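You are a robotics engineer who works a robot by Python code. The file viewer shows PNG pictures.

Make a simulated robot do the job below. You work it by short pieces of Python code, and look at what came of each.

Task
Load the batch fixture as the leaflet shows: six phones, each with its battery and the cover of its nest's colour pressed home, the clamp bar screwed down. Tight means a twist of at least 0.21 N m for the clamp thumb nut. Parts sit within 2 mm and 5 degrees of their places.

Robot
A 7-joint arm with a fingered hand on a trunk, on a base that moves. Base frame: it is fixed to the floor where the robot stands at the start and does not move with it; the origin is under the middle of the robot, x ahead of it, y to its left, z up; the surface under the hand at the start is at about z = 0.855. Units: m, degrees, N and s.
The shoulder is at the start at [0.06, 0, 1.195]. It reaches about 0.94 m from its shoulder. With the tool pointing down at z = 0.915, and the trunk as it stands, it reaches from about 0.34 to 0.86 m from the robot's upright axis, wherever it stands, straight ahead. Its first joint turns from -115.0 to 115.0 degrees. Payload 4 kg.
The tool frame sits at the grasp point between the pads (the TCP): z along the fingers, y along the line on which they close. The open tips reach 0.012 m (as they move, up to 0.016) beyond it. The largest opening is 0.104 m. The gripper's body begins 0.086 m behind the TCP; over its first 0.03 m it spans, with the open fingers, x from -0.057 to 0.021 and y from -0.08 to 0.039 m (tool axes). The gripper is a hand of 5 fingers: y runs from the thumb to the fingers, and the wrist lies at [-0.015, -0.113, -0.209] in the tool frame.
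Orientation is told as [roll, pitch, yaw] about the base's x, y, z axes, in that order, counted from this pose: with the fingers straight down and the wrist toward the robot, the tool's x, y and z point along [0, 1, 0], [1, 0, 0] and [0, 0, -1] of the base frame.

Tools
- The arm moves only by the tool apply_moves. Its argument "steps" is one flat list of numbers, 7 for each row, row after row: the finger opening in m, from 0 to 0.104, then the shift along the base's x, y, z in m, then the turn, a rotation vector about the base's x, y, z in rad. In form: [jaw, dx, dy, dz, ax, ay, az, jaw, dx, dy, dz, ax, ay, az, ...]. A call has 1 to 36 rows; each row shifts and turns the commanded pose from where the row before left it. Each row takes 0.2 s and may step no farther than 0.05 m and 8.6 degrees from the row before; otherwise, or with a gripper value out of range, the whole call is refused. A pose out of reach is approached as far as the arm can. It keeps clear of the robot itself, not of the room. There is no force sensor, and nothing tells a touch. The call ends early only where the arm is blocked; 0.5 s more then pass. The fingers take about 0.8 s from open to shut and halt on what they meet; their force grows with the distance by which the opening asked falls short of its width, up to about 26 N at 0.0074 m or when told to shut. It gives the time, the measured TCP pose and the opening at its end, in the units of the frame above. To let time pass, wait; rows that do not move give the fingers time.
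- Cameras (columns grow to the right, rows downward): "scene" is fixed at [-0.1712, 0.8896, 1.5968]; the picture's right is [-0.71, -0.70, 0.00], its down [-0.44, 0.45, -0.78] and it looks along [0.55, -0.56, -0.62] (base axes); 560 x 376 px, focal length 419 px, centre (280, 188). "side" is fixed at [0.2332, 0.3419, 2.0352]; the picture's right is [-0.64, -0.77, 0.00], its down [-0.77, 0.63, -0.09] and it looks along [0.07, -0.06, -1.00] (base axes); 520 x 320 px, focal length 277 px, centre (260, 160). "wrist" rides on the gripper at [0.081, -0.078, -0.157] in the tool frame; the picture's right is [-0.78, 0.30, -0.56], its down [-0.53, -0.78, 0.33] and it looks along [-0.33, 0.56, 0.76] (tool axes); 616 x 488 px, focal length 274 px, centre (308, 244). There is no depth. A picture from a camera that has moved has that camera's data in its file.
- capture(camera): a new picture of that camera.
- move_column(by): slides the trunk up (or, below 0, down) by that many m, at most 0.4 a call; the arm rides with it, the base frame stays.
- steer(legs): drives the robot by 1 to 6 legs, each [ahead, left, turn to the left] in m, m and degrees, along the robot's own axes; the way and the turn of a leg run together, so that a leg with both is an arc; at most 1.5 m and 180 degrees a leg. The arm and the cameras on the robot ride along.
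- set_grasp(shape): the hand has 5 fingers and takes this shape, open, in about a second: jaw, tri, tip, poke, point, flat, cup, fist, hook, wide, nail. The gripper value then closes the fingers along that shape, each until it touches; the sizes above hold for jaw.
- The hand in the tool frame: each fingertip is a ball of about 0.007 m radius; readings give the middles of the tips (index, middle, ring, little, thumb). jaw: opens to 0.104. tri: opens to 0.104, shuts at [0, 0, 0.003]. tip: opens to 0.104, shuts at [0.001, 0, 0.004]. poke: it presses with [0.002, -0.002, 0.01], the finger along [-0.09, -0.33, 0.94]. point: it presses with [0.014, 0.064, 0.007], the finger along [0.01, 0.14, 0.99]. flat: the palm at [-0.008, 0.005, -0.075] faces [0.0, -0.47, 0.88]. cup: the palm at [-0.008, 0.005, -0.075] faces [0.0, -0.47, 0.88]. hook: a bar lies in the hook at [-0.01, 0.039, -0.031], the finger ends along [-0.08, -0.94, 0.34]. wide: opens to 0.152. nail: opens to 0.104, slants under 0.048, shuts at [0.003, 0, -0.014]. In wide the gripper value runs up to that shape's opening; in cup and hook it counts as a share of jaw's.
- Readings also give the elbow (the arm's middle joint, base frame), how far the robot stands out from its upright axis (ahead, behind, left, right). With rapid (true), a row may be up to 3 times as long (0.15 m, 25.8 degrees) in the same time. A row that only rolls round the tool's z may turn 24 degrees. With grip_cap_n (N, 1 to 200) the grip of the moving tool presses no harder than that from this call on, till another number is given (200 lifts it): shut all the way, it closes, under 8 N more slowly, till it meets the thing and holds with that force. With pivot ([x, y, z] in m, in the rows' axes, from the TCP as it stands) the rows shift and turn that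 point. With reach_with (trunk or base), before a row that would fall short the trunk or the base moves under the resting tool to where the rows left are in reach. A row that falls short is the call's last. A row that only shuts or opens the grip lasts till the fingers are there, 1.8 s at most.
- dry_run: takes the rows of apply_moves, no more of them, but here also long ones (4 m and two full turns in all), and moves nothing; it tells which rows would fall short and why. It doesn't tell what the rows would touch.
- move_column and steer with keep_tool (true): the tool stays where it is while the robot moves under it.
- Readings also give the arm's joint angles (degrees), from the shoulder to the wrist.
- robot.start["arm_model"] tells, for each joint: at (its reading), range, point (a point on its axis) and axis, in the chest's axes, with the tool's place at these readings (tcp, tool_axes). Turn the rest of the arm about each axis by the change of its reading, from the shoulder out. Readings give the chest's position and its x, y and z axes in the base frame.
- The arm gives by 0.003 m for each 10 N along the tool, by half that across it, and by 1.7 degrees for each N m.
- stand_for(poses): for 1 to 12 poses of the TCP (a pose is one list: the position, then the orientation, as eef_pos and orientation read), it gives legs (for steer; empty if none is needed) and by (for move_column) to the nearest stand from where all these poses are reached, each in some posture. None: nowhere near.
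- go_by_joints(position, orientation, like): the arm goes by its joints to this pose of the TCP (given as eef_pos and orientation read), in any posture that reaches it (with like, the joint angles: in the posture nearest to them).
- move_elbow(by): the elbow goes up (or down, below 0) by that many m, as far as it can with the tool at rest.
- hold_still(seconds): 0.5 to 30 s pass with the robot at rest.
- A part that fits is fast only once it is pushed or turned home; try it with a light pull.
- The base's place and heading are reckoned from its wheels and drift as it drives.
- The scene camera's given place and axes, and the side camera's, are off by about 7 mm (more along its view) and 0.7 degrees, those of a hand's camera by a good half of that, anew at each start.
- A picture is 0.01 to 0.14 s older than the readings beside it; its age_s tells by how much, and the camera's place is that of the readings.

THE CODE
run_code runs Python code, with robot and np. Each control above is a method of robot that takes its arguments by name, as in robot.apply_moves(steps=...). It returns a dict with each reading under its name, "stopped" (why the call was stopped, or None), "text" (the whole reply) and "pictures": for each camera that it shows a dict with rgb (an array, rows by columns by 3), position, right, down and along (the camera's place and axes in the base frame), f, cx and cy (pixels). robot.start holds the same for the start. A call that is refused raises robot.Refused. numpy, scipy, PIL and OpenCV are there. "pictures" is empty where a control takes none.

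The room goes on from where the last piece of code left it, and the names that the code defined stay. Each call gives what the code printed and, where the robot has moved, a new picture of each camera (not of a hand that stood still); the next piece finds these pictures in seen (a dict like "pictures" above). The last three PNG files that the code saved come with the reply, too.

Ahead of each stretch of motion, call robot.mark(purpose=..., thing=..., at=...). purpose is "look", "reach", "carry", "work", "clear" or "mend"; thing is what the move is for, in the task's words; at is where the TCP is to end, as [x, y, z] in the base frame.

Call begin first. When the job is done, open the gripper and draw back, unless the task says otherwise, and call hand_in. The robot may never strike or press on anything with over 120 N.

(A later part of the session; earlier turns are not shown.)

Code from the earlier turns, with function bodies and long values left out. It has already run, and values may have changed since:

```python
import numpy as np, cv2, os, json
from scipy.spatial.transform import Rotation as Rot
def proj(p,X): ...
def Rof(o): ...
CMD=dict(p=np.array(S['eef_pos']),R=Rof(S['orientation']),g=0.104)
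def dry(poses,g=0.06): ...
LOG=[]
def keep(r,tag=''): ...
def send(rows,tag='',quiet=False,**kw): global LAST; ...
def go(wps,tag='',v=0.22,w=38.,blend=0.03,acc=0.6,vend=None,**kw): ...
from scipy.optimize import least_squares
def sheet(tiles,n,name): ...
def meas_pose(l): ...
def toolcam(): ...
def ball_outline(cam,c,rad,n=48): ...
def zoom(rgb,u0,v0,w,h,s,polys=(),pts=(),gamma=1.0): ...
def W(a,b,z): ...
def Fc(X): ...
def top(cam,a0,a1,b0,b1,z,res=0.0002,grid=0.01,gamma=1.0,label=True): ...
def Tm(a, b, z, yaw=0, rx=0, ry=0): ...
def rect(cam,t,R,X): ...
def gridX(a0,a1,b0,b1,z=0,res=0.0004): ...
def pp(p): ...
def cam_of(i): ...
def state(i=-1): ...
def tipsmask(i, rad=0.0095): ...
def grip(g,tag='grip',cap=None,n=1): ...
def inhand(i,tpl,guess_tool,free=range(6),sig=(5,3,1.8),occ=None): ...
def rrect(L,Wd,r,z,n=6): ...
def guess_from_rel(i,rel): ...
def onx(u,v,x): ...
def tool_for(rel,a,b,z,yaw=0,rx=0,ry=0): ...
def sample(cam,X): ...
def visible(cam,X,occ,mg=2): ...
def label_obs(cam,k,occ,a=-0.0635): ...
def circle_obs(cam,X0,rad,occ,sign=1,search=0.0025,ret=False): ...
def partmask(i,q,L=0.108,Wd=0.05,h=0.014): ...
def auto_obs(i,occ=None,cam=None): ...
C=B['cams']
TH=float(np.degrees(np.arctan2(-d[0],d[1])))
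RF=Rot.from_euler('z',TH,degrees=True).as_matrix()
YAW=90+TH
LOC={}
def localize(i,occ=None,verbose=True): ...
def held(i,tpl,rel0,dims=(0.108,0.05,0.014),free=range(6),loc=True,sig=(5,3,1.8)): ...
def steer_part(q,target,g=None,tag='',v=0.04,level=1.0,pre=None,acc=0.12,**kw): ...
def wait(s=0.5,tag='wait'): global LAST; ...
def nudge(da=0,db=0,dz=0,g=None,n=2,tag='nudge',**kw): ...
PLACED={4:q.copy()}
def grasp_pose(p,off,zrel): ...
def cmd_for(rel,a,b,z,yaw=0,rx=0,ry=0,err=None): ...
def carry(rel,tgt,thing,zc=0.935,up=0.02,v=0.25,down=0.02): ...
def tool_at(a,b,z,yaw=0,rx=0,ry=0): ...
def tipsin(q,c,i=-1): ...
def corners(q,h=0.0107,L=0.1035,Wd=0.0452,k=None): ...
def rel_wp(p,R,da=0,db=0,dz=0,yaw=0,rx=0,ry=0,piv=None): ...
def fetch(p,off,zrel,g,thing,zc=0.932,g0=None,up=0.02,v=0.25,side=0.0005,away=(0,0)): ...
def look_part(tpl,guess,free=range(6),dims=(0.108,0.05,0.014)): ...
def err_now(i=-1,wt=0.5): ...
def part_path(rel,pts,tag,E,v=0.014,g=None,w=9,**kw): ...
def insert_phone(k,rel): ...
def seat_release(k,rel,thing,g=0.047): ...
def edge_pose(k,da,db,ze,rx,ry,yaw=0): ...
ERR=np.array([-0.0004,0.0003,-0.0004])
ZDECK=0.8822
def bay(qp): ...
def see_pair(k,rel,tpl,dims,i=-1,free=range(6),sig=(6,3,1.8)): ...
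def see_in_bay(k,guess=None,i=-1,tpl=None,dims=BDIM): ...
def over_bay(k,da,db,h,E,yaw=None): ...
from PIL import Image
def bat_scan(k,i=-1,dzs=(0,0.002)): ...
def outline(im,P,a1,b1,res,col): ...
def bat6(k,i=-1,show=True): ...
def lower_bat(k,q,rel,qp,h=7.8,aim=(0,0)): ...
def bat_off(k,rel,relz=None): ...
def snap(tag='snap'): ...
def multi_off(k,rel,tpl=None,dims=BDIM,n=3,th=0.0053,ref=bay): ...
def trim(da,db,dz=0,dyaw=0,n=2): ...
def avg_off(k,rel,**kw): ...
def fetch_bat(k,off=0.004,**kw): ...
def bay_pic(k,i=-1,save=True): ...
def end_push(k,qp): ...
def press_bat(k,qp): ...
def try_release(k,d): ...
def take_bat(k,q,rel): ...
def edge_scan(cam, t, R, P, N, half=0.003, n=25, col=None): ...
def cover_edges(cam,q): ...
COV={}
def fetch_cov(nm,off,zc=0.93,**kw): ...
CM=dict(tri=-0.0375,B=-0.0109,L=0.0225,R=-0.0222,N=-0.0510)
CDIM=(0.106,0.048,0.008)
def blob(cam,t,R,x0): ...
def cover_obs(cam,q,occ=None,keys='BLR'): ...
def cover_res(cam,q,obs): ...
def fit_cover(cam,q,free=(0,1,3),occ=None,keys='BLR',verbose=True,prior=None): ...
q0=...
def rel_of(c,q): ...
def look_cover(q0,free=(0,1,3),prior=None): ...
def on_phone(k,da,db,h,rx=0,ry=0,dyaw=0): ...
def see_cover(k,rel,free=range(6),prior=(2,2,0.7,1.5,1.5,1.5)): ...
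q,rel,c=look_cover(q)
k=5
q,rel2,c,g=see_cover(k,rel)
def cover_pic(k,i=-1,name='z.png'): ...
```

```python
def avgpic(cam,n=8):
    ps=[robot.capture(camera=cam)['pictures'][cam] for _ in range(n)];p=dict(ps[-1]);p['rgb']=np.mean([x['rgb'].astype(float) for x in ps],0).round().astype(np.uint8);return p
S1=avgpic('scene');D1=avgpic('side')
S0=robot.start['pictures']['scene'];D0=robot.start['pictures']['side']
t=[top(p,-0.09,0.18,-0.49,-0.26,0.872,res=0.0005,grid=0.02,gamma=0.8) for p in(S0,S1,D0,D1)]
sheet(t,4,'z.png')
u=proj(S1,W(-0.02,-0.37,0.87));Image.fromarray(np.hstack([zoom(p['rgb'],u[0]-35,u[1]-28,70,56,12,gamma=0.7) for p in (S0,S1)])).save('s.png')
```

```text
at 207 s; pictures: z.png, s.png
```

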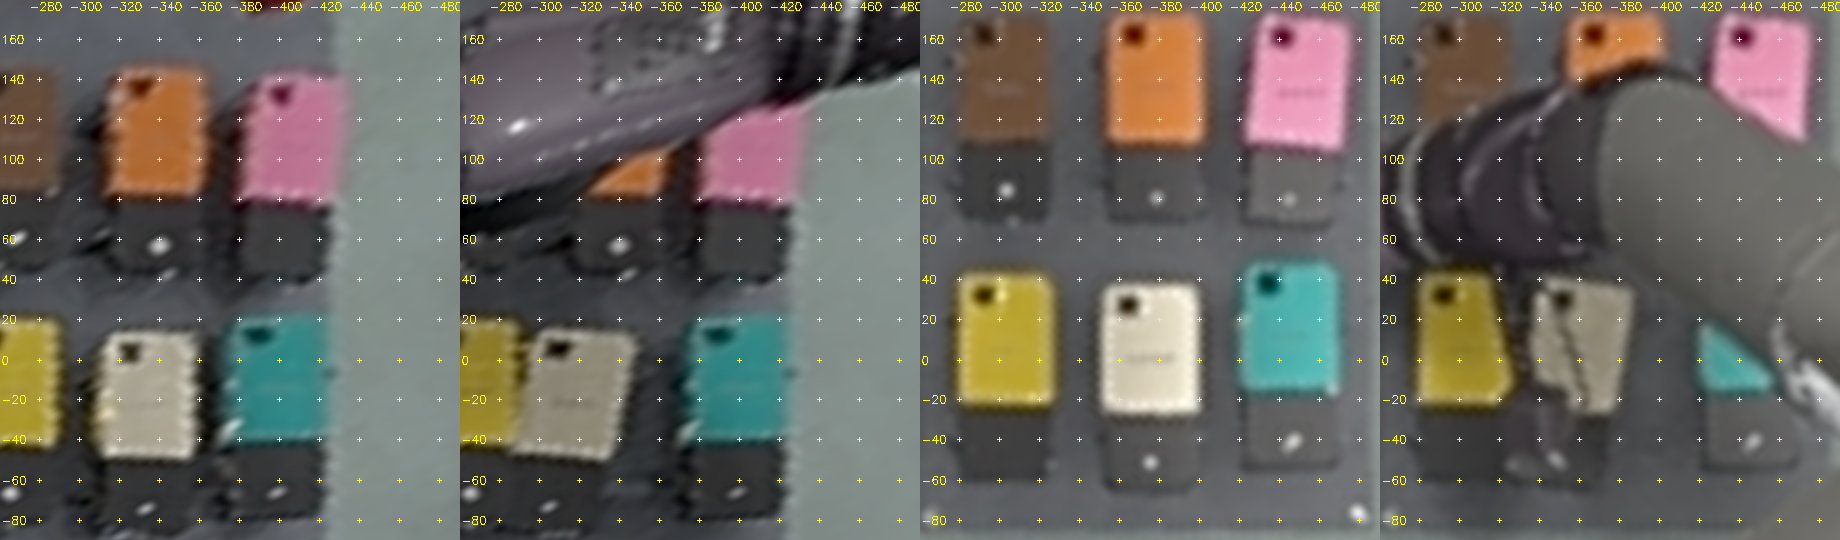

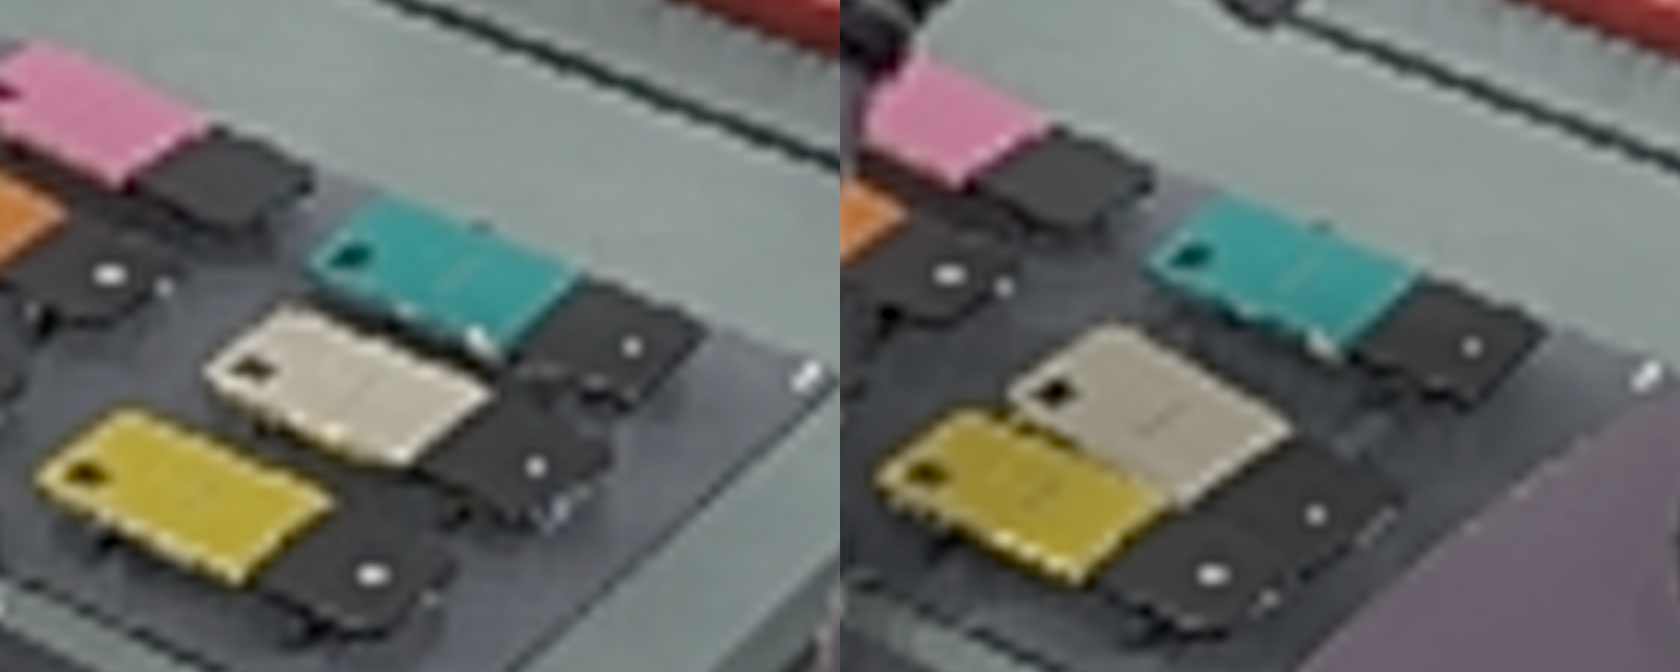

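```python
print(LAST['text'])
P=lambda a,b,z:list(W(a,b,z))
print(dry([(P(0.028,-0.16,0.935),[0,0,YAW]),(P(0.0,-0.26,0.94),[0,0,50]),(P(-0.02,-0.355,0.925),[-8,0,TH-9.7]),(P(-0.02,-0.355,0.868),[-8,0,TH-9.7]),(P(-0.02,-0.355,0.935),[0,0,TH]),(P(0.01,-0.16,0.885),[0,0,TH]),(P(0.115,-0.30,0.872),[0,0,TH]),(P(0.01,-0.096,0.885),[0,0,TH]),(P(0.113,-0.445,0.872),[0,0,TH-5]),(P(0.01,0.032,0.885),[0,0,TH]),(P(-0.009,-0.442,0.872),[0,0,TH]),(P(0.01,0.16,0.885),[0,0,TH])],g=0.1))
```

```text
t: 206.8
eef_pos: [0.4203, 0.09, 0.897]
orientation: [1.4, -5.4, 94.2]
gripper_width: 0.0
shape: tri
fingertips: [[0.0081, 0.0042, 0.0035], [-0.0098, 0.003, 0.003], [-0.0246, -0.0066, -0.0639], [-0.0371, -0.006, -0.0703], [0.0002, -0.002, 0.0025]]
joint angles: [35.0, 51.6, 13.3, 107.0, 33.4, 50.8, -146.4]
elbow: [0.3036, -0.0344, 1.4131]
joints allow a turn about the tool's z of: [50.0, -130.0]
trunk travel left (down, up): [-0.775, 0.215]
robot x, y, heading: [0.019, 0.1199, -0.1]
stands out: [0.488, 0.276, 0.276, 0.276]
chest position: [0.0218, 0.1237, 1.1953]
chest axes: [[1.0, 0.0, -0.0014], [0.0, 1.0, 0.0001], [0.0014, -0.0001, 1.0]]
every row is in reach
fingertips at the last pose, as now bent (base frame): [[0.382, 0.416, 0.881], [0.383, 0.398, 0.882], [0.374, 0.382, 0.949], [0.375, 0.37, 0.955], [0.377, 0.408, 0.883]]
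at 207 s; pictures: scene, wrist, side
```

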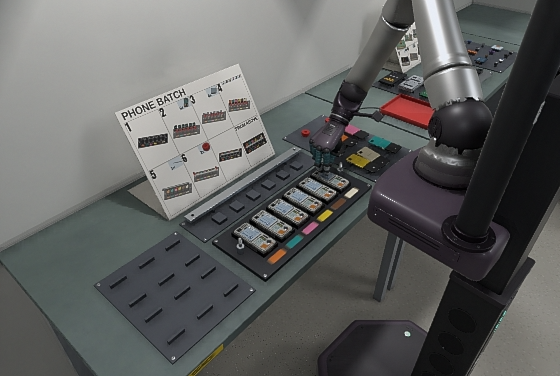

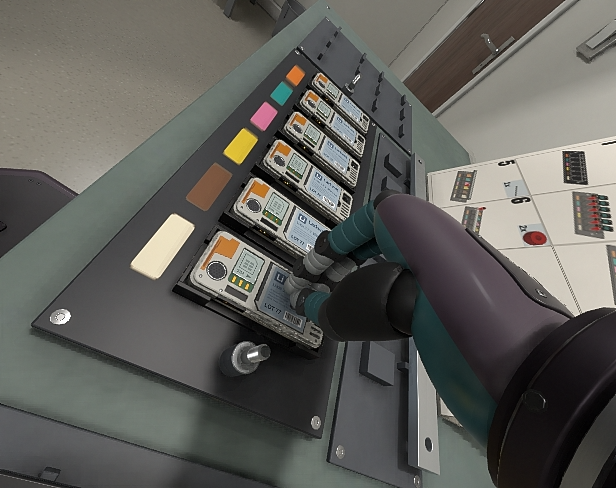

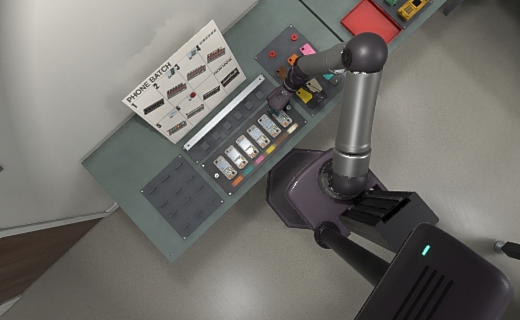

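```python
R_END=Rof([0,0,TH])
def end_pose(q,da=0,db=0,dz=0,err=None,pitch=0):
    # tool pose for a grip on the two ends of a part at pose q (offsets in the part's frame, m)
    t,R=Tm(*q);Rt=R@Rot.from_euler('y',pitch,degrees=True).as_matrix()@RF.T@R_END
    return t+R@np.array([da,db,dz])-RF@(ERR if err is None else err),Rt
qc=np.array([-0.0195,-0.3508,0.8680,-9.7,-9.5,0])
t,R=end_pose(qc,0,-0.004,0);t=t+[0,0,0.028]
robot.mark(purpose='mend',thing='cream cover',at=list(t))
c0=CMD['p'];mid=Rot.from_matrix([CMD['R'],R]).mean().as_matrix()
r=go([(c0+[0,0,0.025],CMD['R'],0.0),(np.r_[(c0+(t-c0)*0.12)[:2],0.942],Rof([0,0,YAW-8]),0.02),(np.r_[(c0+(t-c0)*0.92)[:2],0.935],R,0.104),(t,R,0.104)],'over cream cover',v=0.22,w=40,blend=0.025,acc=0.4,vend=0.25);state()
c=localize(-1)
Image.fromarray(top(c,-0.09,0.05,-0.41,-0.27,0.868,res=0.00015,grid=0.01,gamma=0.6)).save('cv.png')
```

```text
# 148 over cream cover t 210.9 pos [0.3872, -0.1071, 0.8967] ori [-9.2, -0.1, -5.5] w 0.0977 stopped None | cmd [ 0.3858 -0.1081  0.8971] [-9.5   0.   -5.63] q [25.4, 45.2, -21.7, 130.5, 137.6, 41.2, -169.6]
  tcp(F) mm [ -18.68 -353.61  896.74] ori [ -9.21  -0.08 -99.56] meas-cmd(F) [ 1.09  1.38 -0.32] w 0.0977 tips [[9.6, 57.5, 2.7], [-8.1, 58.8, 4.6], [-0.5, -60.4, 1.4]]
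  loc 148 ['bt_fr', 'bt_nr', 'cv_fl', 'cv_nl', 'cv_nr', 'fx_fr'] rms 0.30 shift(F) [-0.82 -1.49  0.24] [-0.14  0.02 -0.  ] true-cmd(F) [ 0.26 -0.1  -0.08]
at 211 s; pictures: scene, wrist, side, cv.png
```

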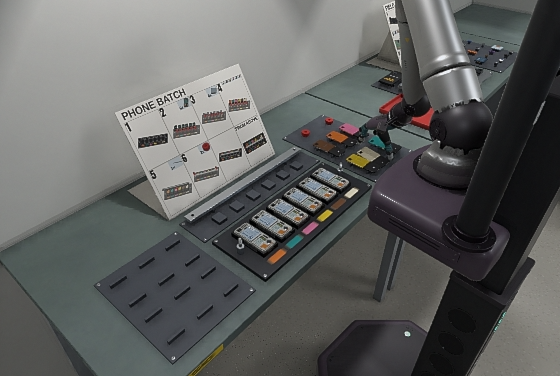

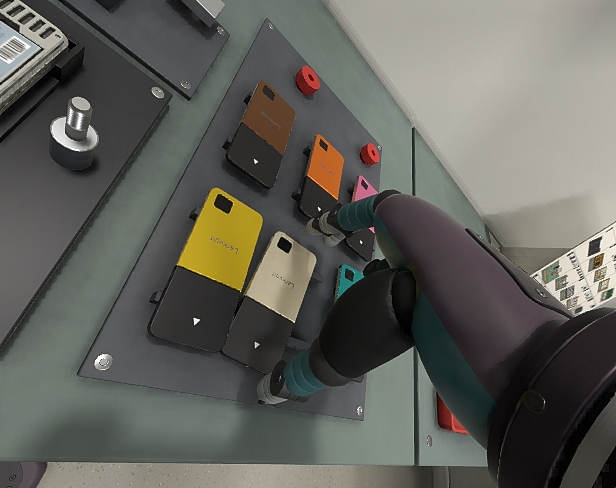

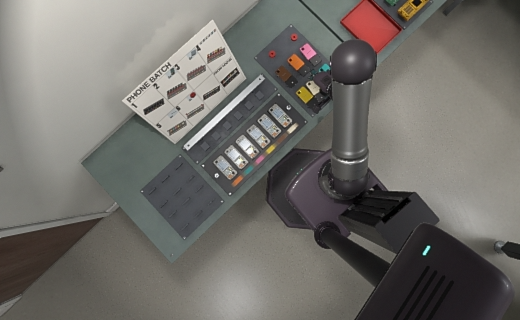

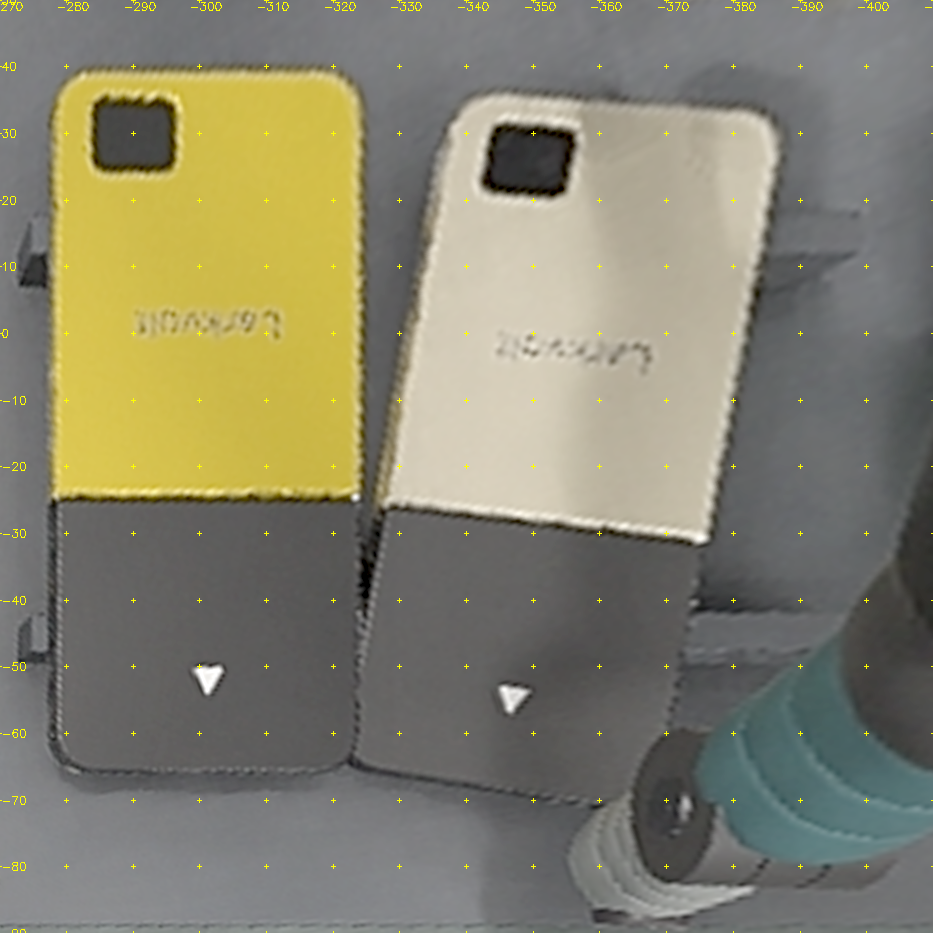

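```python
CM.update(F=0.0513,Rs=-0.0225,wa=0.0422,wb=0.0107)
def blob2(cam,t,R,x0,y0,h,sign):
    X=gridX(x0-h,x0+h,y0-h,y0+h,0,0.0002);im=rect(cam,t,R,X)[0]
    if sign>0: g=im.mean(2);bg=np.median(g);w=g>(bg+g.max())/2
    else:
        g=np.log(np.clip(im,0,255)+20);ctr=np.median(g[len(g)//2-8:len(g)//2+8,len(g)//2-8:len(g)//2+8].reshape(-1,3),0);bg=np.median(np.vstack([g[-3:].reshape(-1,3),g[:,-3:].reshape(-1,3)]),0)
        f=(g-bg)@(ctr-bg)/((ctr-bg)**2).sum();n,lab=cv2.connectedComponents((f>0.5).astype(np.uint8));w=lab==lab[len(g)//2,len(g)//2]
    return X[w].mean(0),w.sum()*0.04
def cover_obs(cam,q,occ=None,keys='BLR'):
    t,R=Tm(*q);obs=[]
    x,_=blob2(cam,t,R,CM['tri'],0,0.005,1);obs.append(('t',proj(cam,t+R@x),None,np.array([CM['tri'],0,0])))
    if 'W' in keys:
        x,ar=blob2(cam,t,R,CM['wa'],CM['wb'],0.0082,-1)
        if 105<ar<165: obs.append(('W',proj(cam,t+R@x),None,np.array([CM['wa'],CM['wb'],0])))
    xs=np.linspace(-0.008,0.042,26);ys=np.linspace(-0.019,0.019,20);yn=np.linspace(-0.015,0.015,12)
    defs=dict(L=(np.c_[xs,xs*0+CM['L'],xs*0],[0,1,0]),R=(np.c_[xs,xs*0+CM['Rs'],xs*0],[0,-1,0]),B=(np.c_[ys*0+CM['B'],ys,ys*0],[-1,0,0]),N=(np.c_[yn*0+CM['N'],yn,yn*0],[-1,0,0]),F=(np.c_[yn*0+CM['F'],yn,yn*0],[1,0,0]))
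    for nm in keys:
        if nm not in defs: continue
        P,N=defs[nm];N=np.array(N,float)
        uv=proj(cam,t+P@R.T);ok=np.ones(len(P),bool)
        if occ is not None: ok=~occ[np.clip(uv[:,1],0,487).astype(int),np.clip(uv[:,0],0,615).astype(int)]
        if ok.sum()<3: continue
        P=P[ok];s=np.linspace(-0.0025,0.0025,41);X=P[:,None,:]+s[None,:,None]*N
        im=rect(cam,t,R,X)[0];im=np.log(np.clip(im,0,255)+20)
        inn=im[:,:6].mean(1,keepdims=True);out=im[:,-6:].mean(1,keepdims=True);dv=out-inn
        f=((im-inn)*dv).sum(2)/((dv**2).sum(2)+1e-6)
        for p_,ff,dd in zip(P,f,dv):
            j=np.argmax(ff>0.5)
            if j>0 and np.linalg.norm(dd)>0.12:
                o=s[j-1]+(0.5-ff[j-1])/(ff[j]-ff[j-1])*(s[1]-s[0]);obs.append((nm,proj(cam,t+R@(p_+o*N)),N,p_))
    return obs
def fit_cover(cam,q,free=(0,1,3),occ=None,keys='BLN',verbose=True,prior=None):
    q=np.array(q,float);free=list(free);q0=q.copy();sc=np.array([1e-3,1e-3,1e-3,1,1,1])
    for it in range(4):
        obs=cover_obs(cam,q,occ,keys)
        def f(x):
            p=q.copy();p[free]=x;r=cover_res(cam,p,obs)/0.25
            return r if prior is None else np.r_[r,((p-q0)/sc/np.array(prior))[free]]
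        s=least_squares(f,q[free],x_scale=sc[free],loss='cauchy' if it else 'soft_l1',f_scale=1.5);q[free]=s.x
    r=cover_res(cam,q,obs);names=np.array(sum([[o[0]]*(2 if o[2] is None else 1) for o in obs],[]))
    if verbose: print('  cover',pp(q),'|',{str(k):(r[names==k]/3).round(2).tolist() for k in'tW' if (names==k).any()},{k:(int((names==k).sum()),round(float(np.median(r[names==k])),2),round(float(np.std(r[names==k])),2)) for k in keys if k!='W' and (names==k).any()})
    return q
c=LOC[148]
qy=fit_cover(c,np.r_[-0.0147,-0.2999,0.872,0,0,0],keys='BLRFW')
qy=fit_cover(c,qy,free=range(6),keys='BLRFW')
qb=fit_cover(c,np.r_[0.1153,-0.3001,0.872,0,0,0],keys='BLRFW')
for g in ([-0.0188,-0.3515,0.868,-9.7,-9.5,0],[-0.0192,-0.3512,0.869,-9.0,-7,0]):
    qc=fit_cover(c,np.array(g),free=range(6),keys='BRFW')
```

```text
cover a -14.80 b -299.66 z 872.00 yaw 0.12 rx 0.00 ry 0.00 | {'t': [0.11, -0.07], 'W': [-0.21, 0.02]} {'B': (20, -0.03, 0.1), 'L': (26, -0.0, 0.22), 'R': (26, 0.01, 0.09), 'F': (12, -0.07, 0.06)}
  cover a -14.73 b -299.70 z 871.88 yaw 0.07 rx -0.18 ry 0.13 | {'t': [0.04, -0.08], 'W': [-0.13, 0.02]} {'B': (20, 0.02, 0.1), 'L': (26, -0.01, 0.22), 'R': (26, 0.01, 0.09), 'F': (12, 0.02, 0.06)}
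  cover a 114.67 b -298.91 z 872.00 yaw -0.72 rx 0.00 ry 0.00 | {'t': [0.77, -1.33], 'W': [0.05, -0.09]} {'B': (20, -0.09, 0.46), 'L': (26, -0.35, 0.53), 'R': (26, -0.19, 0.31), 'F': (12, -0.22, 0.19)}
  cover a -17.24 b -353.62 z 866.62 yaw -12.30 rx -12.54 ry 2.64 | {'t': [-0.6, -0.96], 'W': [3.15, 0.0]} {'B': (20, -0.0, 0.14), 'R': (26, 0.0, 0.14), 'F': (5, -0.09, 0.17)}
  cover a -17.69 b -352.54 z 869.27 yaw -9.42 rx -7.97 ry -1.18 | {'t': [0.07, -0.05], 'W': [-0.21, 0.07]} {'B': (20, 0.01, 0.13), 'R': (26, 0.01, 0.15), 'F': (12, 0.03, 0.09)}
at 211 s; pictures: none, as the robot has not moved
```

```python
qc=np.array([-0.01769,-0.35254,0.86927,-9.42,-7.97,-1.18]);tipsin(qc,c,148)
p=robot.capture(camera='wrist')['pictures']['wrist']
tc=toolcam();pol=[ball_outline(tc,LOG[148]['tips'][j],0.007) for j in(0,1,4)]
Image.fromarray(np.vstack([np.hstack([zoom(x,u0,v0,70,60,10,polys=[np.vstack([P,P[:1]]) for P in pol],gamma=0.6) for u0,v0 in((290,195),(240,355))]) for x in (LOG[148]['pic']['rgb'],p['rgb'])])).save('z.png')
print(robot.dry_run(steps=[0.104,0,0,0,0,0,0])['text'])
print([ (l['tag'],l['w'],(l['tips'][[0,1,4]]*1e3).round(1).tolist()) for l in LOG[:12]])
```

```text
tips in part frame [[56.6, 2.9, 23.0], [57.9, -14.8, 21.5], [-61.2, -7.2, 26.9]]
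every row is in reach
fingertips at the last pose, as now bent (base frame): [[0.444, -0.106, 0.893], [0.443, -0.123, 0.895], [0.377, -0.123, 0.956], [0.375, -0.133, 0.964], [0.326, -0.103, 0.896]]
[('after steer', 0.1036, [[5.2, 57.5, 3.6], [-11.3, 58.7, 4.4], [-0.6, -58.3, 2.6]]), ('way1', 0.1037, [[5.2, 57.5, 3.6], [-11.3, 58.7, 4.4], [-0.6, -58.3, 2.6]]), ('way2', 0.0908, [[5.2, 49.7, 5.5], [-11.0, 51.5, 4.4], [0.6, -51.1, 3.4]]), ('way3', 0.0762, [[5.2, 44.4, 4.2], [-11.4, 45.3, 3.8], [-0.5, -45.9, 3.3]]), ('tri', 0.0983, [[8.0, 56.7, 2.7], [-9.0, 58.4, 4.1], [0.3, -59.0, 2.6]]), ('start', 0.1036, [[5.2, 57.5, 3.6], [-11.3, 58.7, 4.4], [-0.6, -58.3, 2.6]]), ('at phone1', 0.0582, [[7.8, 36.9, 4.2], [-9.7, 36.7, 3.7], [-1.1, -37.0, 2.9]]), ('grip', 0.0396, [[7.8, 25.9, 3.8], [-8.6, 25.7, 3.7], [0.1, -26.8, 3.4]]), ('lift1', 0.0396, [[9.3, 26.3, 4.2], [-8.6, 25.7, 3.7], [0.6, -28.1, 3.3]]), ('over nest4', 0.0353, [[9.5, 25.1, 4.2], [-9.1, 24.5, 4.1], [0.7, -26.6, 3.5]]), ('aim nest4', 0.0353, [[9.5, 25.1, 4.2], [-9.1, 24.5, 4.1], [0.7, -26.6, 3.5]]), ('aim2 nest4', 0.0351, [[9.5, 25.1, 4.2], [-9.1, 24.5, 4.1], [-1.0, -27.1, 3.7]])]
at 214 s; pictures: scene, wrist, side, z.png
```

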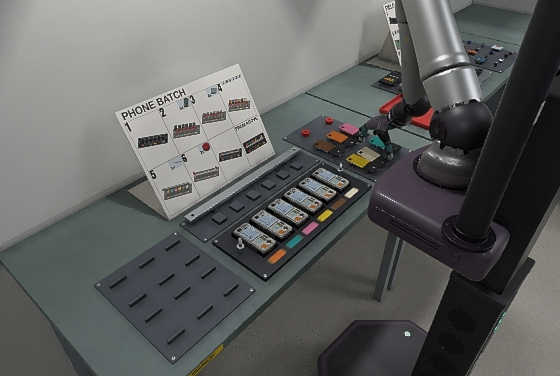

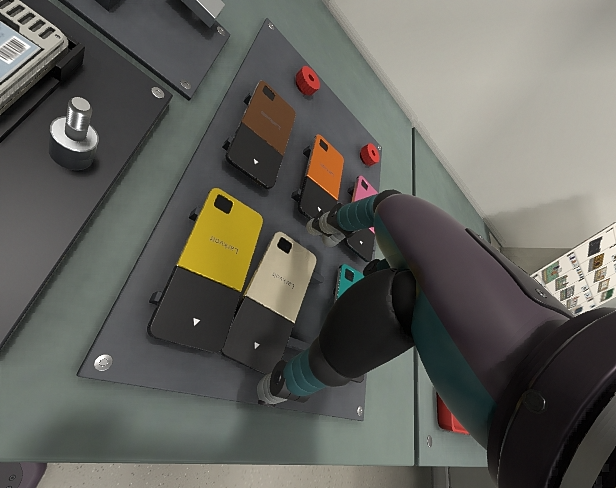

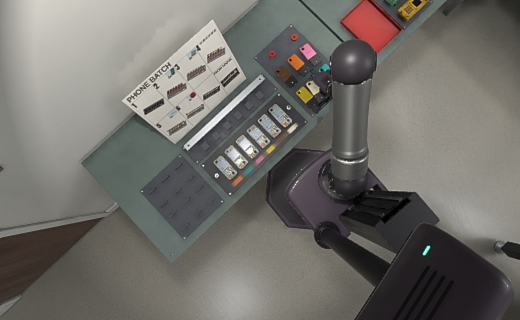

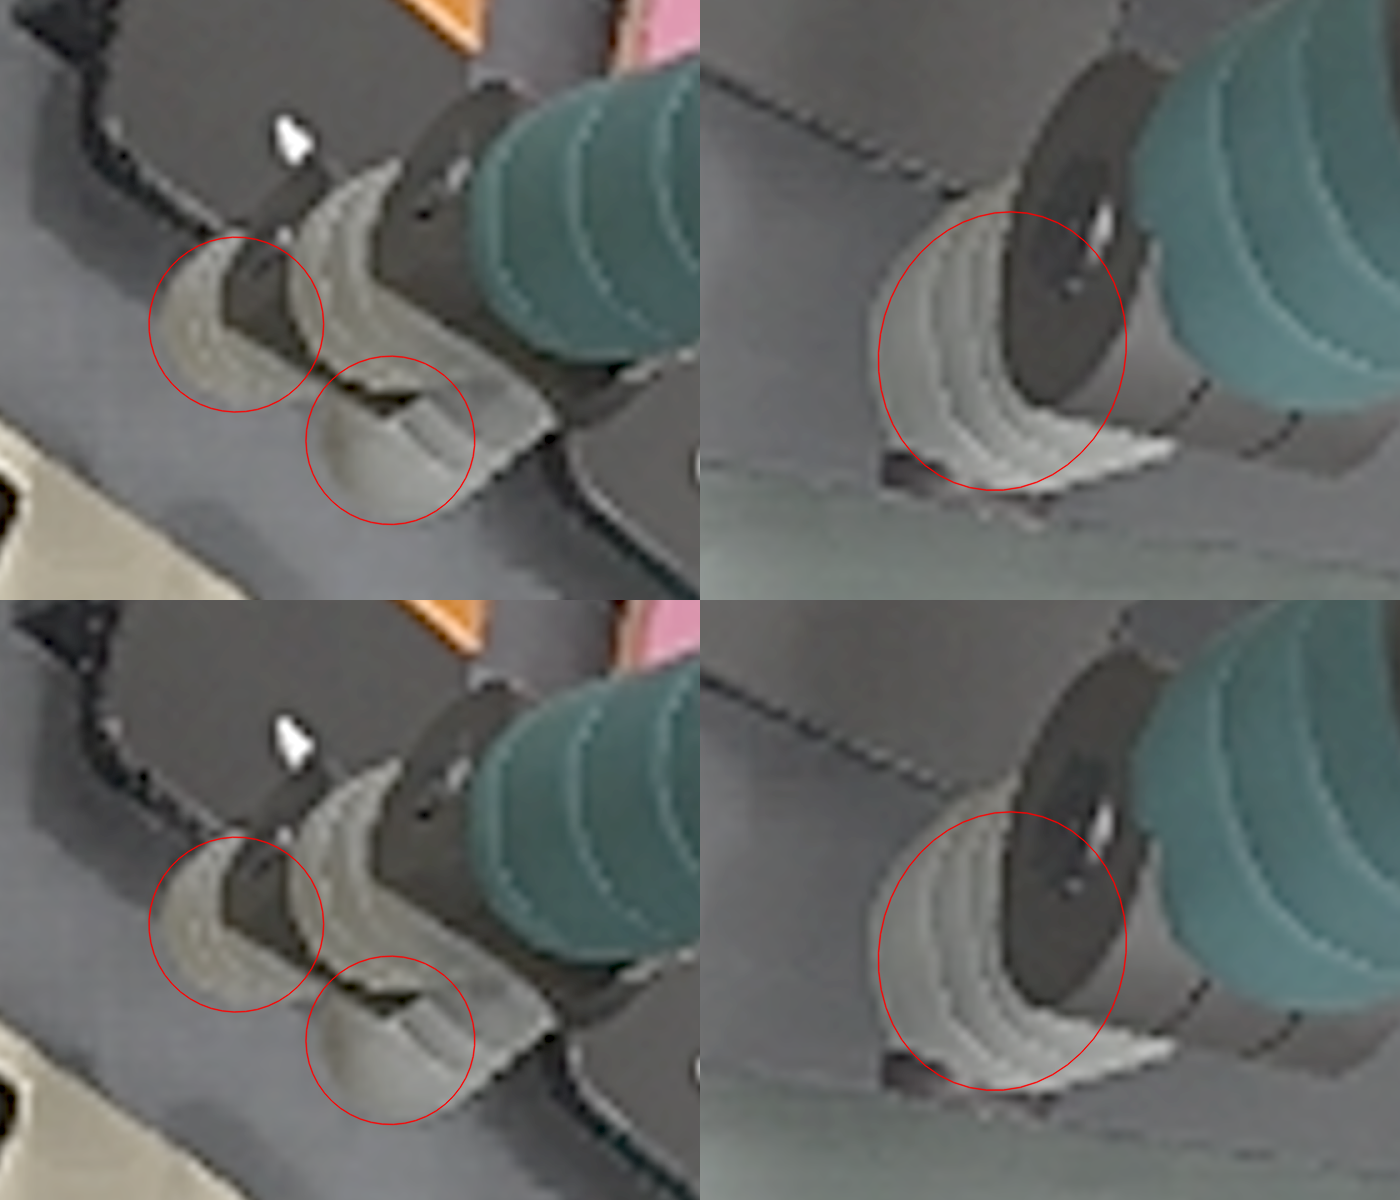

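```python
r=robot.set_grasp(shape='wide');CMD['g']=0.152;LAST=r;keep(r,'wide');print(r['text'])
t,R=end_pose(qc,0,-0.003,0.012,err=np.array([0,0,0.0]))
r=go([(t,R,0.113)],'down to cream cover',v=0.05,acc=0.2);state();print((LOG[-1]['tips']*1e3).round(1))
c=localize(-1);qc=fit_cover(c,qc,free=range(6),keys='BRFW',occ=tipsmask(-1),prior=(1,1,0.7,1,1,1))
def tips5(q,c,i=-1):
    t,R=Tm(*q);print('  tips in part frame',[(R.T@(c['t']+c['R']@x-t)*1e3).round(1).tolist() for x in LOG[i]['tips']])
tips5(qc,c)
```

```text
t: 216.9
eef_pos: [0.3875, -0.1071, 0.8966]
orientation: [-9.2, -0.1, -5.5]
gripper_width: 0.1494
shape: wide
fingertips: [[0.0057, 0.0822, -0.0128], [-0.0098, 0.0823, -0.0121], [-0.0281, 0.0789, -0.0131], [-0.0474, 0.0684, -0.0281], [-0.0004, -0.0829, -0.0133]]
joint angles: [25.3, 45.3, -21.7, 130.5, 137.6, 41.2, -169.6]
elbow: [0.3044, 0.0174, 1.4418]
trunk travel left (down, up): [-0.775, 0.215]
robot x, y, heading: [0.019, 0.1199, -0.1]
stands out: [0.462, 0.276, 0.276, 0.287]
chest position: [0.0215, 0.1237, 1.1955]
chest axes: [[1.0, 0.0, -0.0012], [0.0, 1.0, 0.0001], [0.0012, -0.0001, 1.0]]
# 150 down to cream cover t 218.2 pos [0.3876, -0.1067, 0.8819] ori [-8.0, -1.2, -5.4] w 0.1134 stopped None | cmd [ 0.3874 -0.1067  0.8816] [-7.97 -1.18 -5.35] q [22.6, 50.0, -25.2, 129.5, 137.3, 46.8, -166.5]
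  tcp(F) mm [ -17.62 -352.98  882.23] ori [ -8.    -1.17 -99.54] meas-cmd(F) [0.54 0.81 0.66] w 0.1134 tips [[6.1, 63.1, 1.0], [-10.8, 65.0, 0.9], [0.5, -66.4, -1.1]]
[[  6.1  63.1   1. ]
 [-10.8  65.    0.9]
 [-26.5  63.5  -1.8]
 [-43.4  61.1 -21.7]
 [  0.5 -66.4  -1.1]]
  loc 150 ['bt_fr', 'bt_nr', 'cv_fl', 'cv_nl', 'cv_nr', 'fx_fr'] rms 0.31 shift(F) [-0.22 -0.48 -0.01] [-0.01  0.01  0.01] true-cmd(F) [0.32 0.33 0.65]
  cover a -17.64 b -352.76 z 868.95 yaw -9.29 rx -8.00 ry -1.45 | {'t': [0.09, -0.02], 'W': [-0.25, 0.02]} {'B': (20, 0.07, 0.13), 'R': (26, -0.01, 0.16), 'F': (12, 0.08, 0.11)}
  tips in part frame [[63.4, 3.3, 11.7], [65.2, -13.6, 11.8], [63.7, -29.3, 14.5], [61.3, -46.2, 34.4], [-66.1, -1.8, 14.5]]
at 218 s; pictures: scene, wrist, side
```

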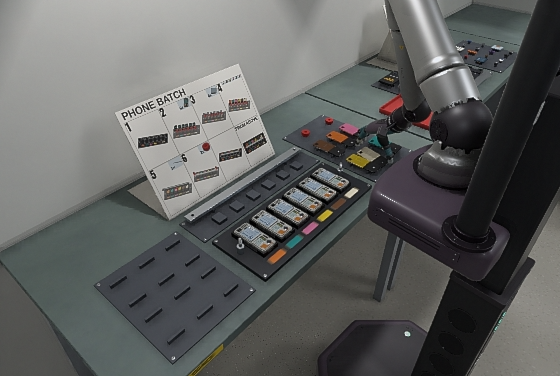

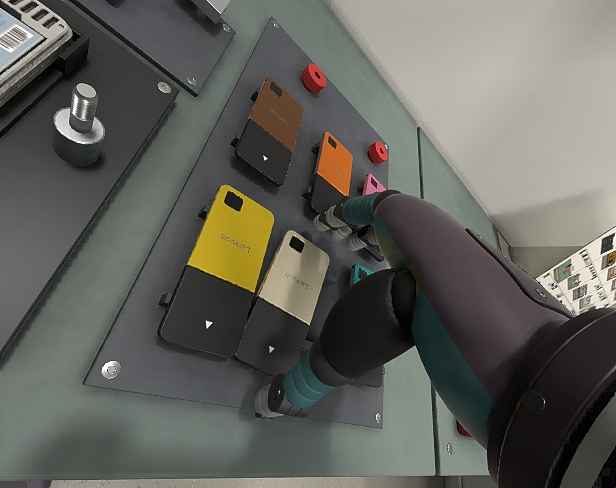

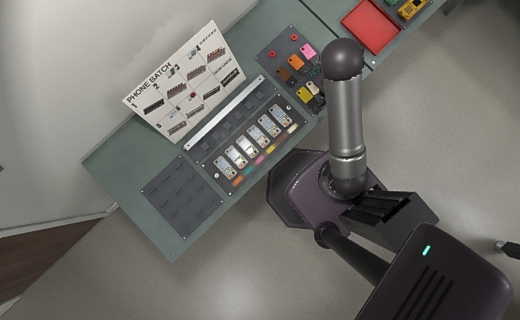

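```python
E=np.array([0.0003,0.0003,0.0004])
t,R=end_pose(qc,0.0003,-0.0028,-0.0006,err=E,pitch=-0.75)
r=go([(t,R,0.110)],'at cream cover',v=0.05,acc=0.2);state()
def look_cov(q0,free=range(6),prior=(1.5,1.5,0.7,1.5,1.5,1),keys='BRFW'):
    c=localize(-1,partmask(-1,q0,*CDIM));q=fit_cover(c,q0,free=free,occ=tipsmask(-1),keys=keys,prior=prior);rel=rel_of(c,q);print('  rel',(rel[0]*1e3).round(2));tips5(q,c);return q,rel,c
q,rel,c=look_cov(qc)
```

```text
# 151 at cream cover t 219.3 pos [0.3879, -0.1092, 0.8688] ori [-8.3, -2.2, -5.0] w 0.1109 stopped None | cmd [ 0.3876 -0.1089  0.8684] [-8.01 -2.19 -5.11] q [18.6, 55.5, -29.9, 128.7, 138.6, 53.3, -164.4]
  tcp(F) mm [ -17.94 -356.19  869.14] ori [ -8.32  -2.23 -99.12] meas-cmd(F) [ 0.17 -0.25  0.79] w 0.1109 tips [[6.1, 61.9, 1.0], [-11.3, 62.2, 1.9], [0.0, -62.3, 0.9]]
  loc 151 ['bt_fr', 'bt_nr', 'cv_fl', 'cv_nl', 'cv_nr', 'fx_fr'] rms 0.34 shift(F) [-0.69 -0.19 -0.23] [ 0.02 -0.03  0.06] true-cmd(F) [-0.52 -0.44  0.55]
  cover a -17.67 b -352.84 z 868.86 yaw -9.31 rx -8.05 ry -1.38 | {'t': [0.15, -0.02], 'W': [-0.1, 0.04]} {'B': (18, 0.06, 0.12), 'R': (13, 0.02, 0.15), 'F': (3, 0.28, 0.04)}
  rel [ 3.62  0.38 -0.46]
  tips in part frame [[61.5, 2.6, -0.5], [61.9, -14.8, -1.3], [62.4, -30.2, 1.9], [59.2, -46.5, 23.1], [-62.6, -3.8, -2.3]]
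at 219 s; pictures: scene, wrist, side
```

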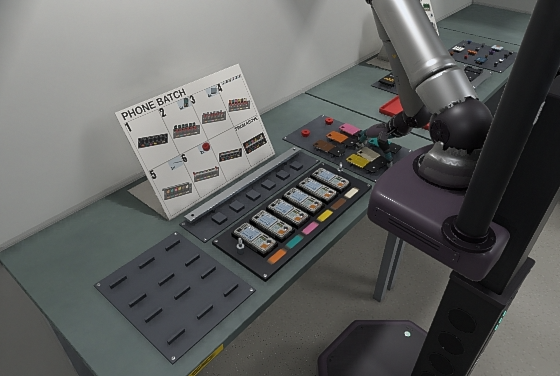

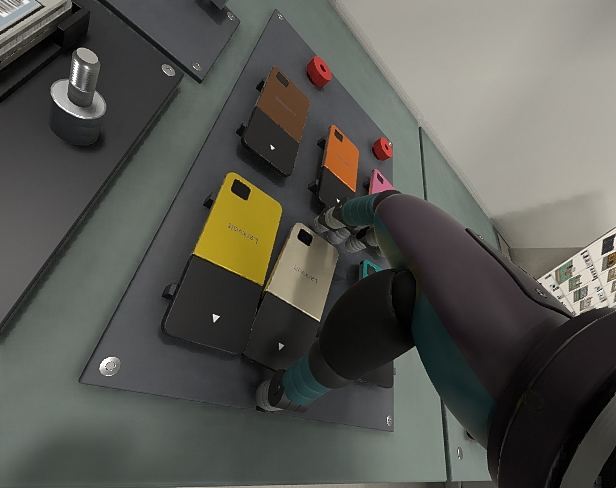

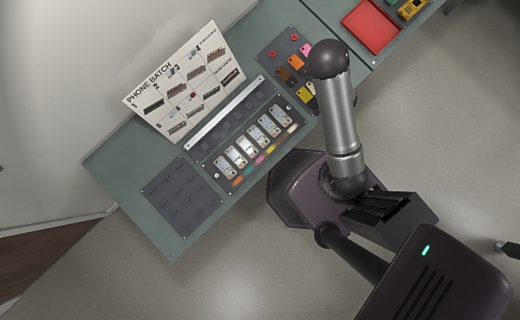

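```python
rv=RF@np.array([0,np.radians(0.5),0])
r=send([[0.107,*(RF@[0,0.0006,-0.0009]),*rv],[0.090,0,0,0,0,0,0]],'grip cover',grip_cap_n=15);state()
q,rel,c=look_cov(q)
```

```text
# 152 grip cover t 220.7 pos [0.3873, -0.1097, 0.8712] ori [-7.9, -1.7, -5.2] w 0.096 stopped None | cmd [ 0.3875 -0.1083  0.8675] [-8.09 -1.7  -5.11] q [16.3, 56.1, -32.1, 128.5, 137.7, 53.6, -161.6]
  tcp(F) mm [ -18.37 -355.1   870.67] ori [ -7.93  -1.74 -99.27] meas-cmd(F) [-0.27  0.23  3.21] w 0.096 tips [[6.1, 55.6, 4.4], [-11.1, 54.8, 4.2], [0.0, -57.8, 2.0]]
  loc 152 ['bt_fr', 'bt_nr', 'cv_fl', 'cv_nl', 'cv_nr', 'fx_fr'] rms 0.20 shift(F) [-0.02 -0.1  -0.49] [-0.    0.01  0.11] true-cmd(F) [-0.29  0.13  2.73]
  cover a -19.44 b -352.39 z 869.36 yaw -9.66 rx -9.70 ry -1.61 | {'t': [0.39, -0.01], 'W': [0.01, 0.07]} {'B': (19, 0.04, 0.11), 'R': (10, 0.07, 0.18)}
  rel [ 2.69 -1.51  0.41]
  tips in part frame [[57.1, 4.0, -3.7], [56.4, -13.2, -4.0], [50.8, -29.6, -0.8], [51.2, -45.0, 14.1], [-56.3, -3.1, -1.9]]
at 221 s; pictures: scene, wrist, side
```

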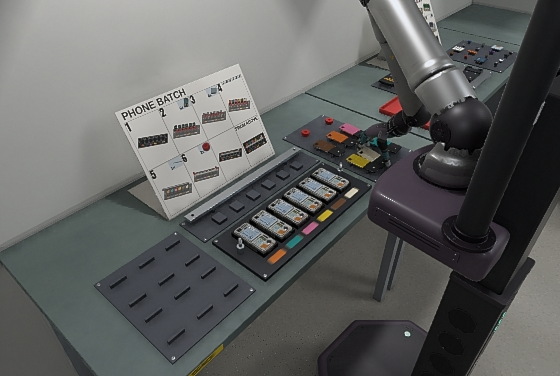

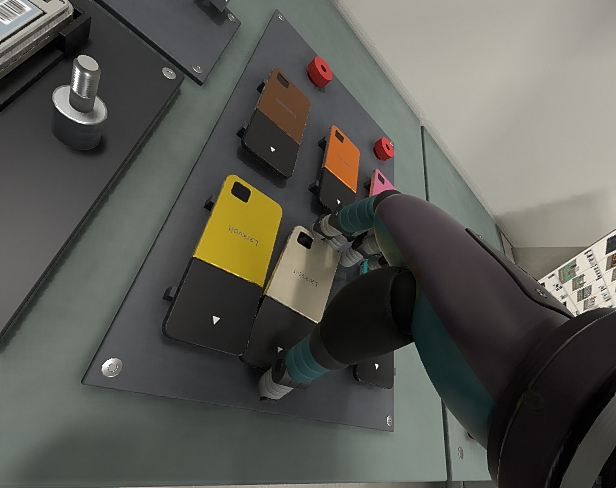

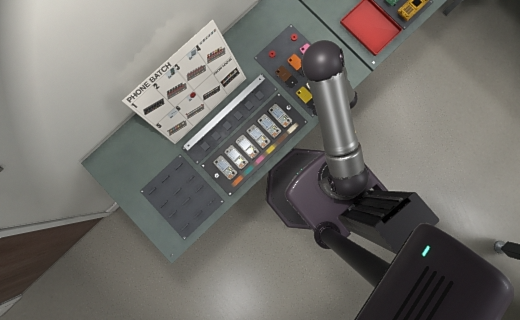

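```python
E=np.array([0,0,0.0003])
robot.mark(purpose='mend',thing='lift the cream cover',at=list(W(-0.0195,-0.372,0.877)))
part_path(rel,[(q[0],q[1]-0.002,q[2]+0.003,q[3]+1.5,q[4]+1,q[5]),(-0.0195,-0.360,0.8775,-4,-3,0),(-0.0195,-0.372,0.8775,0,0,0)],'lift cover',E,v=0.05,w=20)
def by_grip(rel,i=-1,c=None):
    if c is None: t0,R0=meas_pose(LOG[i])
    else: t0,R0=c['t'],c['R']
    t=t0+R0@rel[0];R=RF.T@R0@rel[1];e=Rot.from_matrix(R).as_euler('xyz',degrees=True);return np.r_[Fc(t),e[2],e[0],e[1]]
g=by_grip(rel);print(pp(g))
q,rel2,c=look_cov(g,prior=(2,2,2,3,3,3))
```

```text
# 153 lift cover t 222.9 pos [0.3869, -0.1272, 0.878] ori [1.9, 0.0, 4.6] w 0.0927 stopped None | cmd [ 0.389  -0.1276  0.8775] [ 1.77 -0.21  4.55] q [23.0, 56.9, -36.2, 118.3, 109.3, 58.7, -145.6]
  tcp(F) mm [ -19.55 -374.23  876.83] ori [  1.77   0.03 -89.49] meas-cmd(F) [-1.58  0.46 -0.7 ] w 0.0927 tips [[6.6, 44.9, 6.5], [-11.7, 50.4, 4.5], [-0.5, -49.3, 4.1]]
a -21.08 b -371.54 z 876.50 yaw 0.03 rx -0.00 ry 0.24
  loc 153 ['bt_fr', 'bt_nr', 'cv_fl', 'cv_nl', 'cv_nr', 'fx_fr'] rms 0.15 shift(F) [ 0.58 -0.66  0.86] [-0.    0.    0.01] true-cmd(F) [-0.99 -0.2   0.16]
  cover a -20.59 b -371.21 z 882.10 yaw 2.11 rx -3.51 ry 14.37 | {'t': [0.03, -0.0], 'W': [0.01, 0.03]} {'B': (8, 0.28, 1.1), 'R': (8, 0.02, 0.79)}
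  rel [ 3.83 -1.59 -4.3 ]
  tips in part frame [[47.8, 1.7, 1.3], [52.2, -16.9, 2.7], [51.6, -32.8, 6.2], [47.1, -50.2, 20.0], [-44.2, -1.5, -20.2]]
at 223 s; pictures: scene, wrist, side
```

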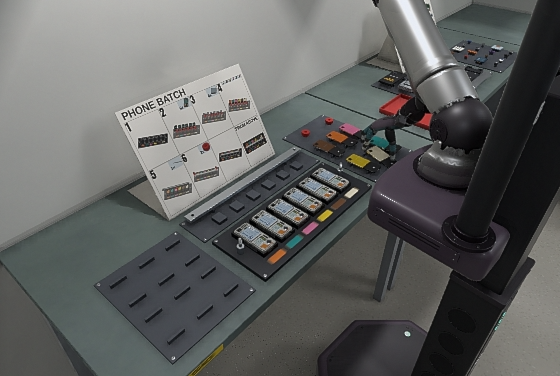

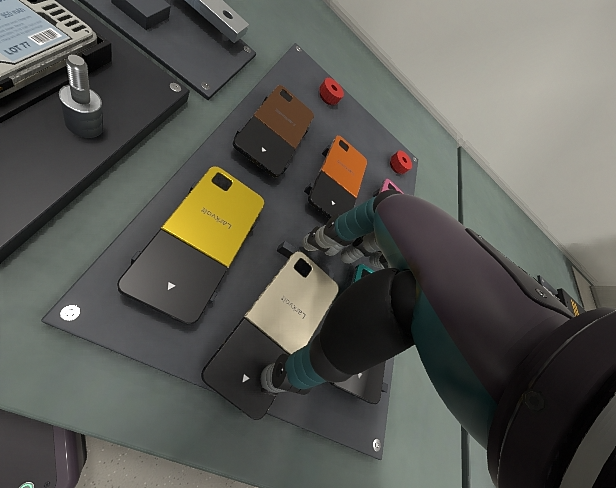

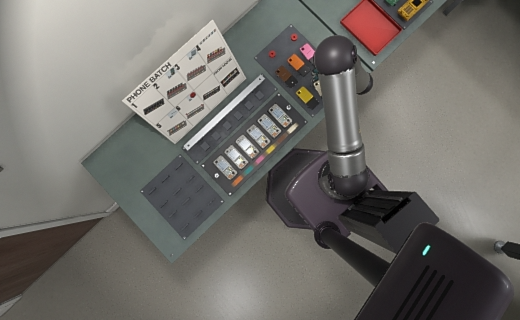

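```python
c=LOC[153]
Image.fromarray(top(c,-0.125,0.06,-0.43,-0.255,0.872,res=0.00018,grid=0.01,gamma=0.6)).save('cv.png')
Image.fromarray(zoom(c['rgb'],180,220,180,210,5,gamma=0.55)).save('z.png')
```

```text
at 223 s; pictures: cv.png, z.png
```

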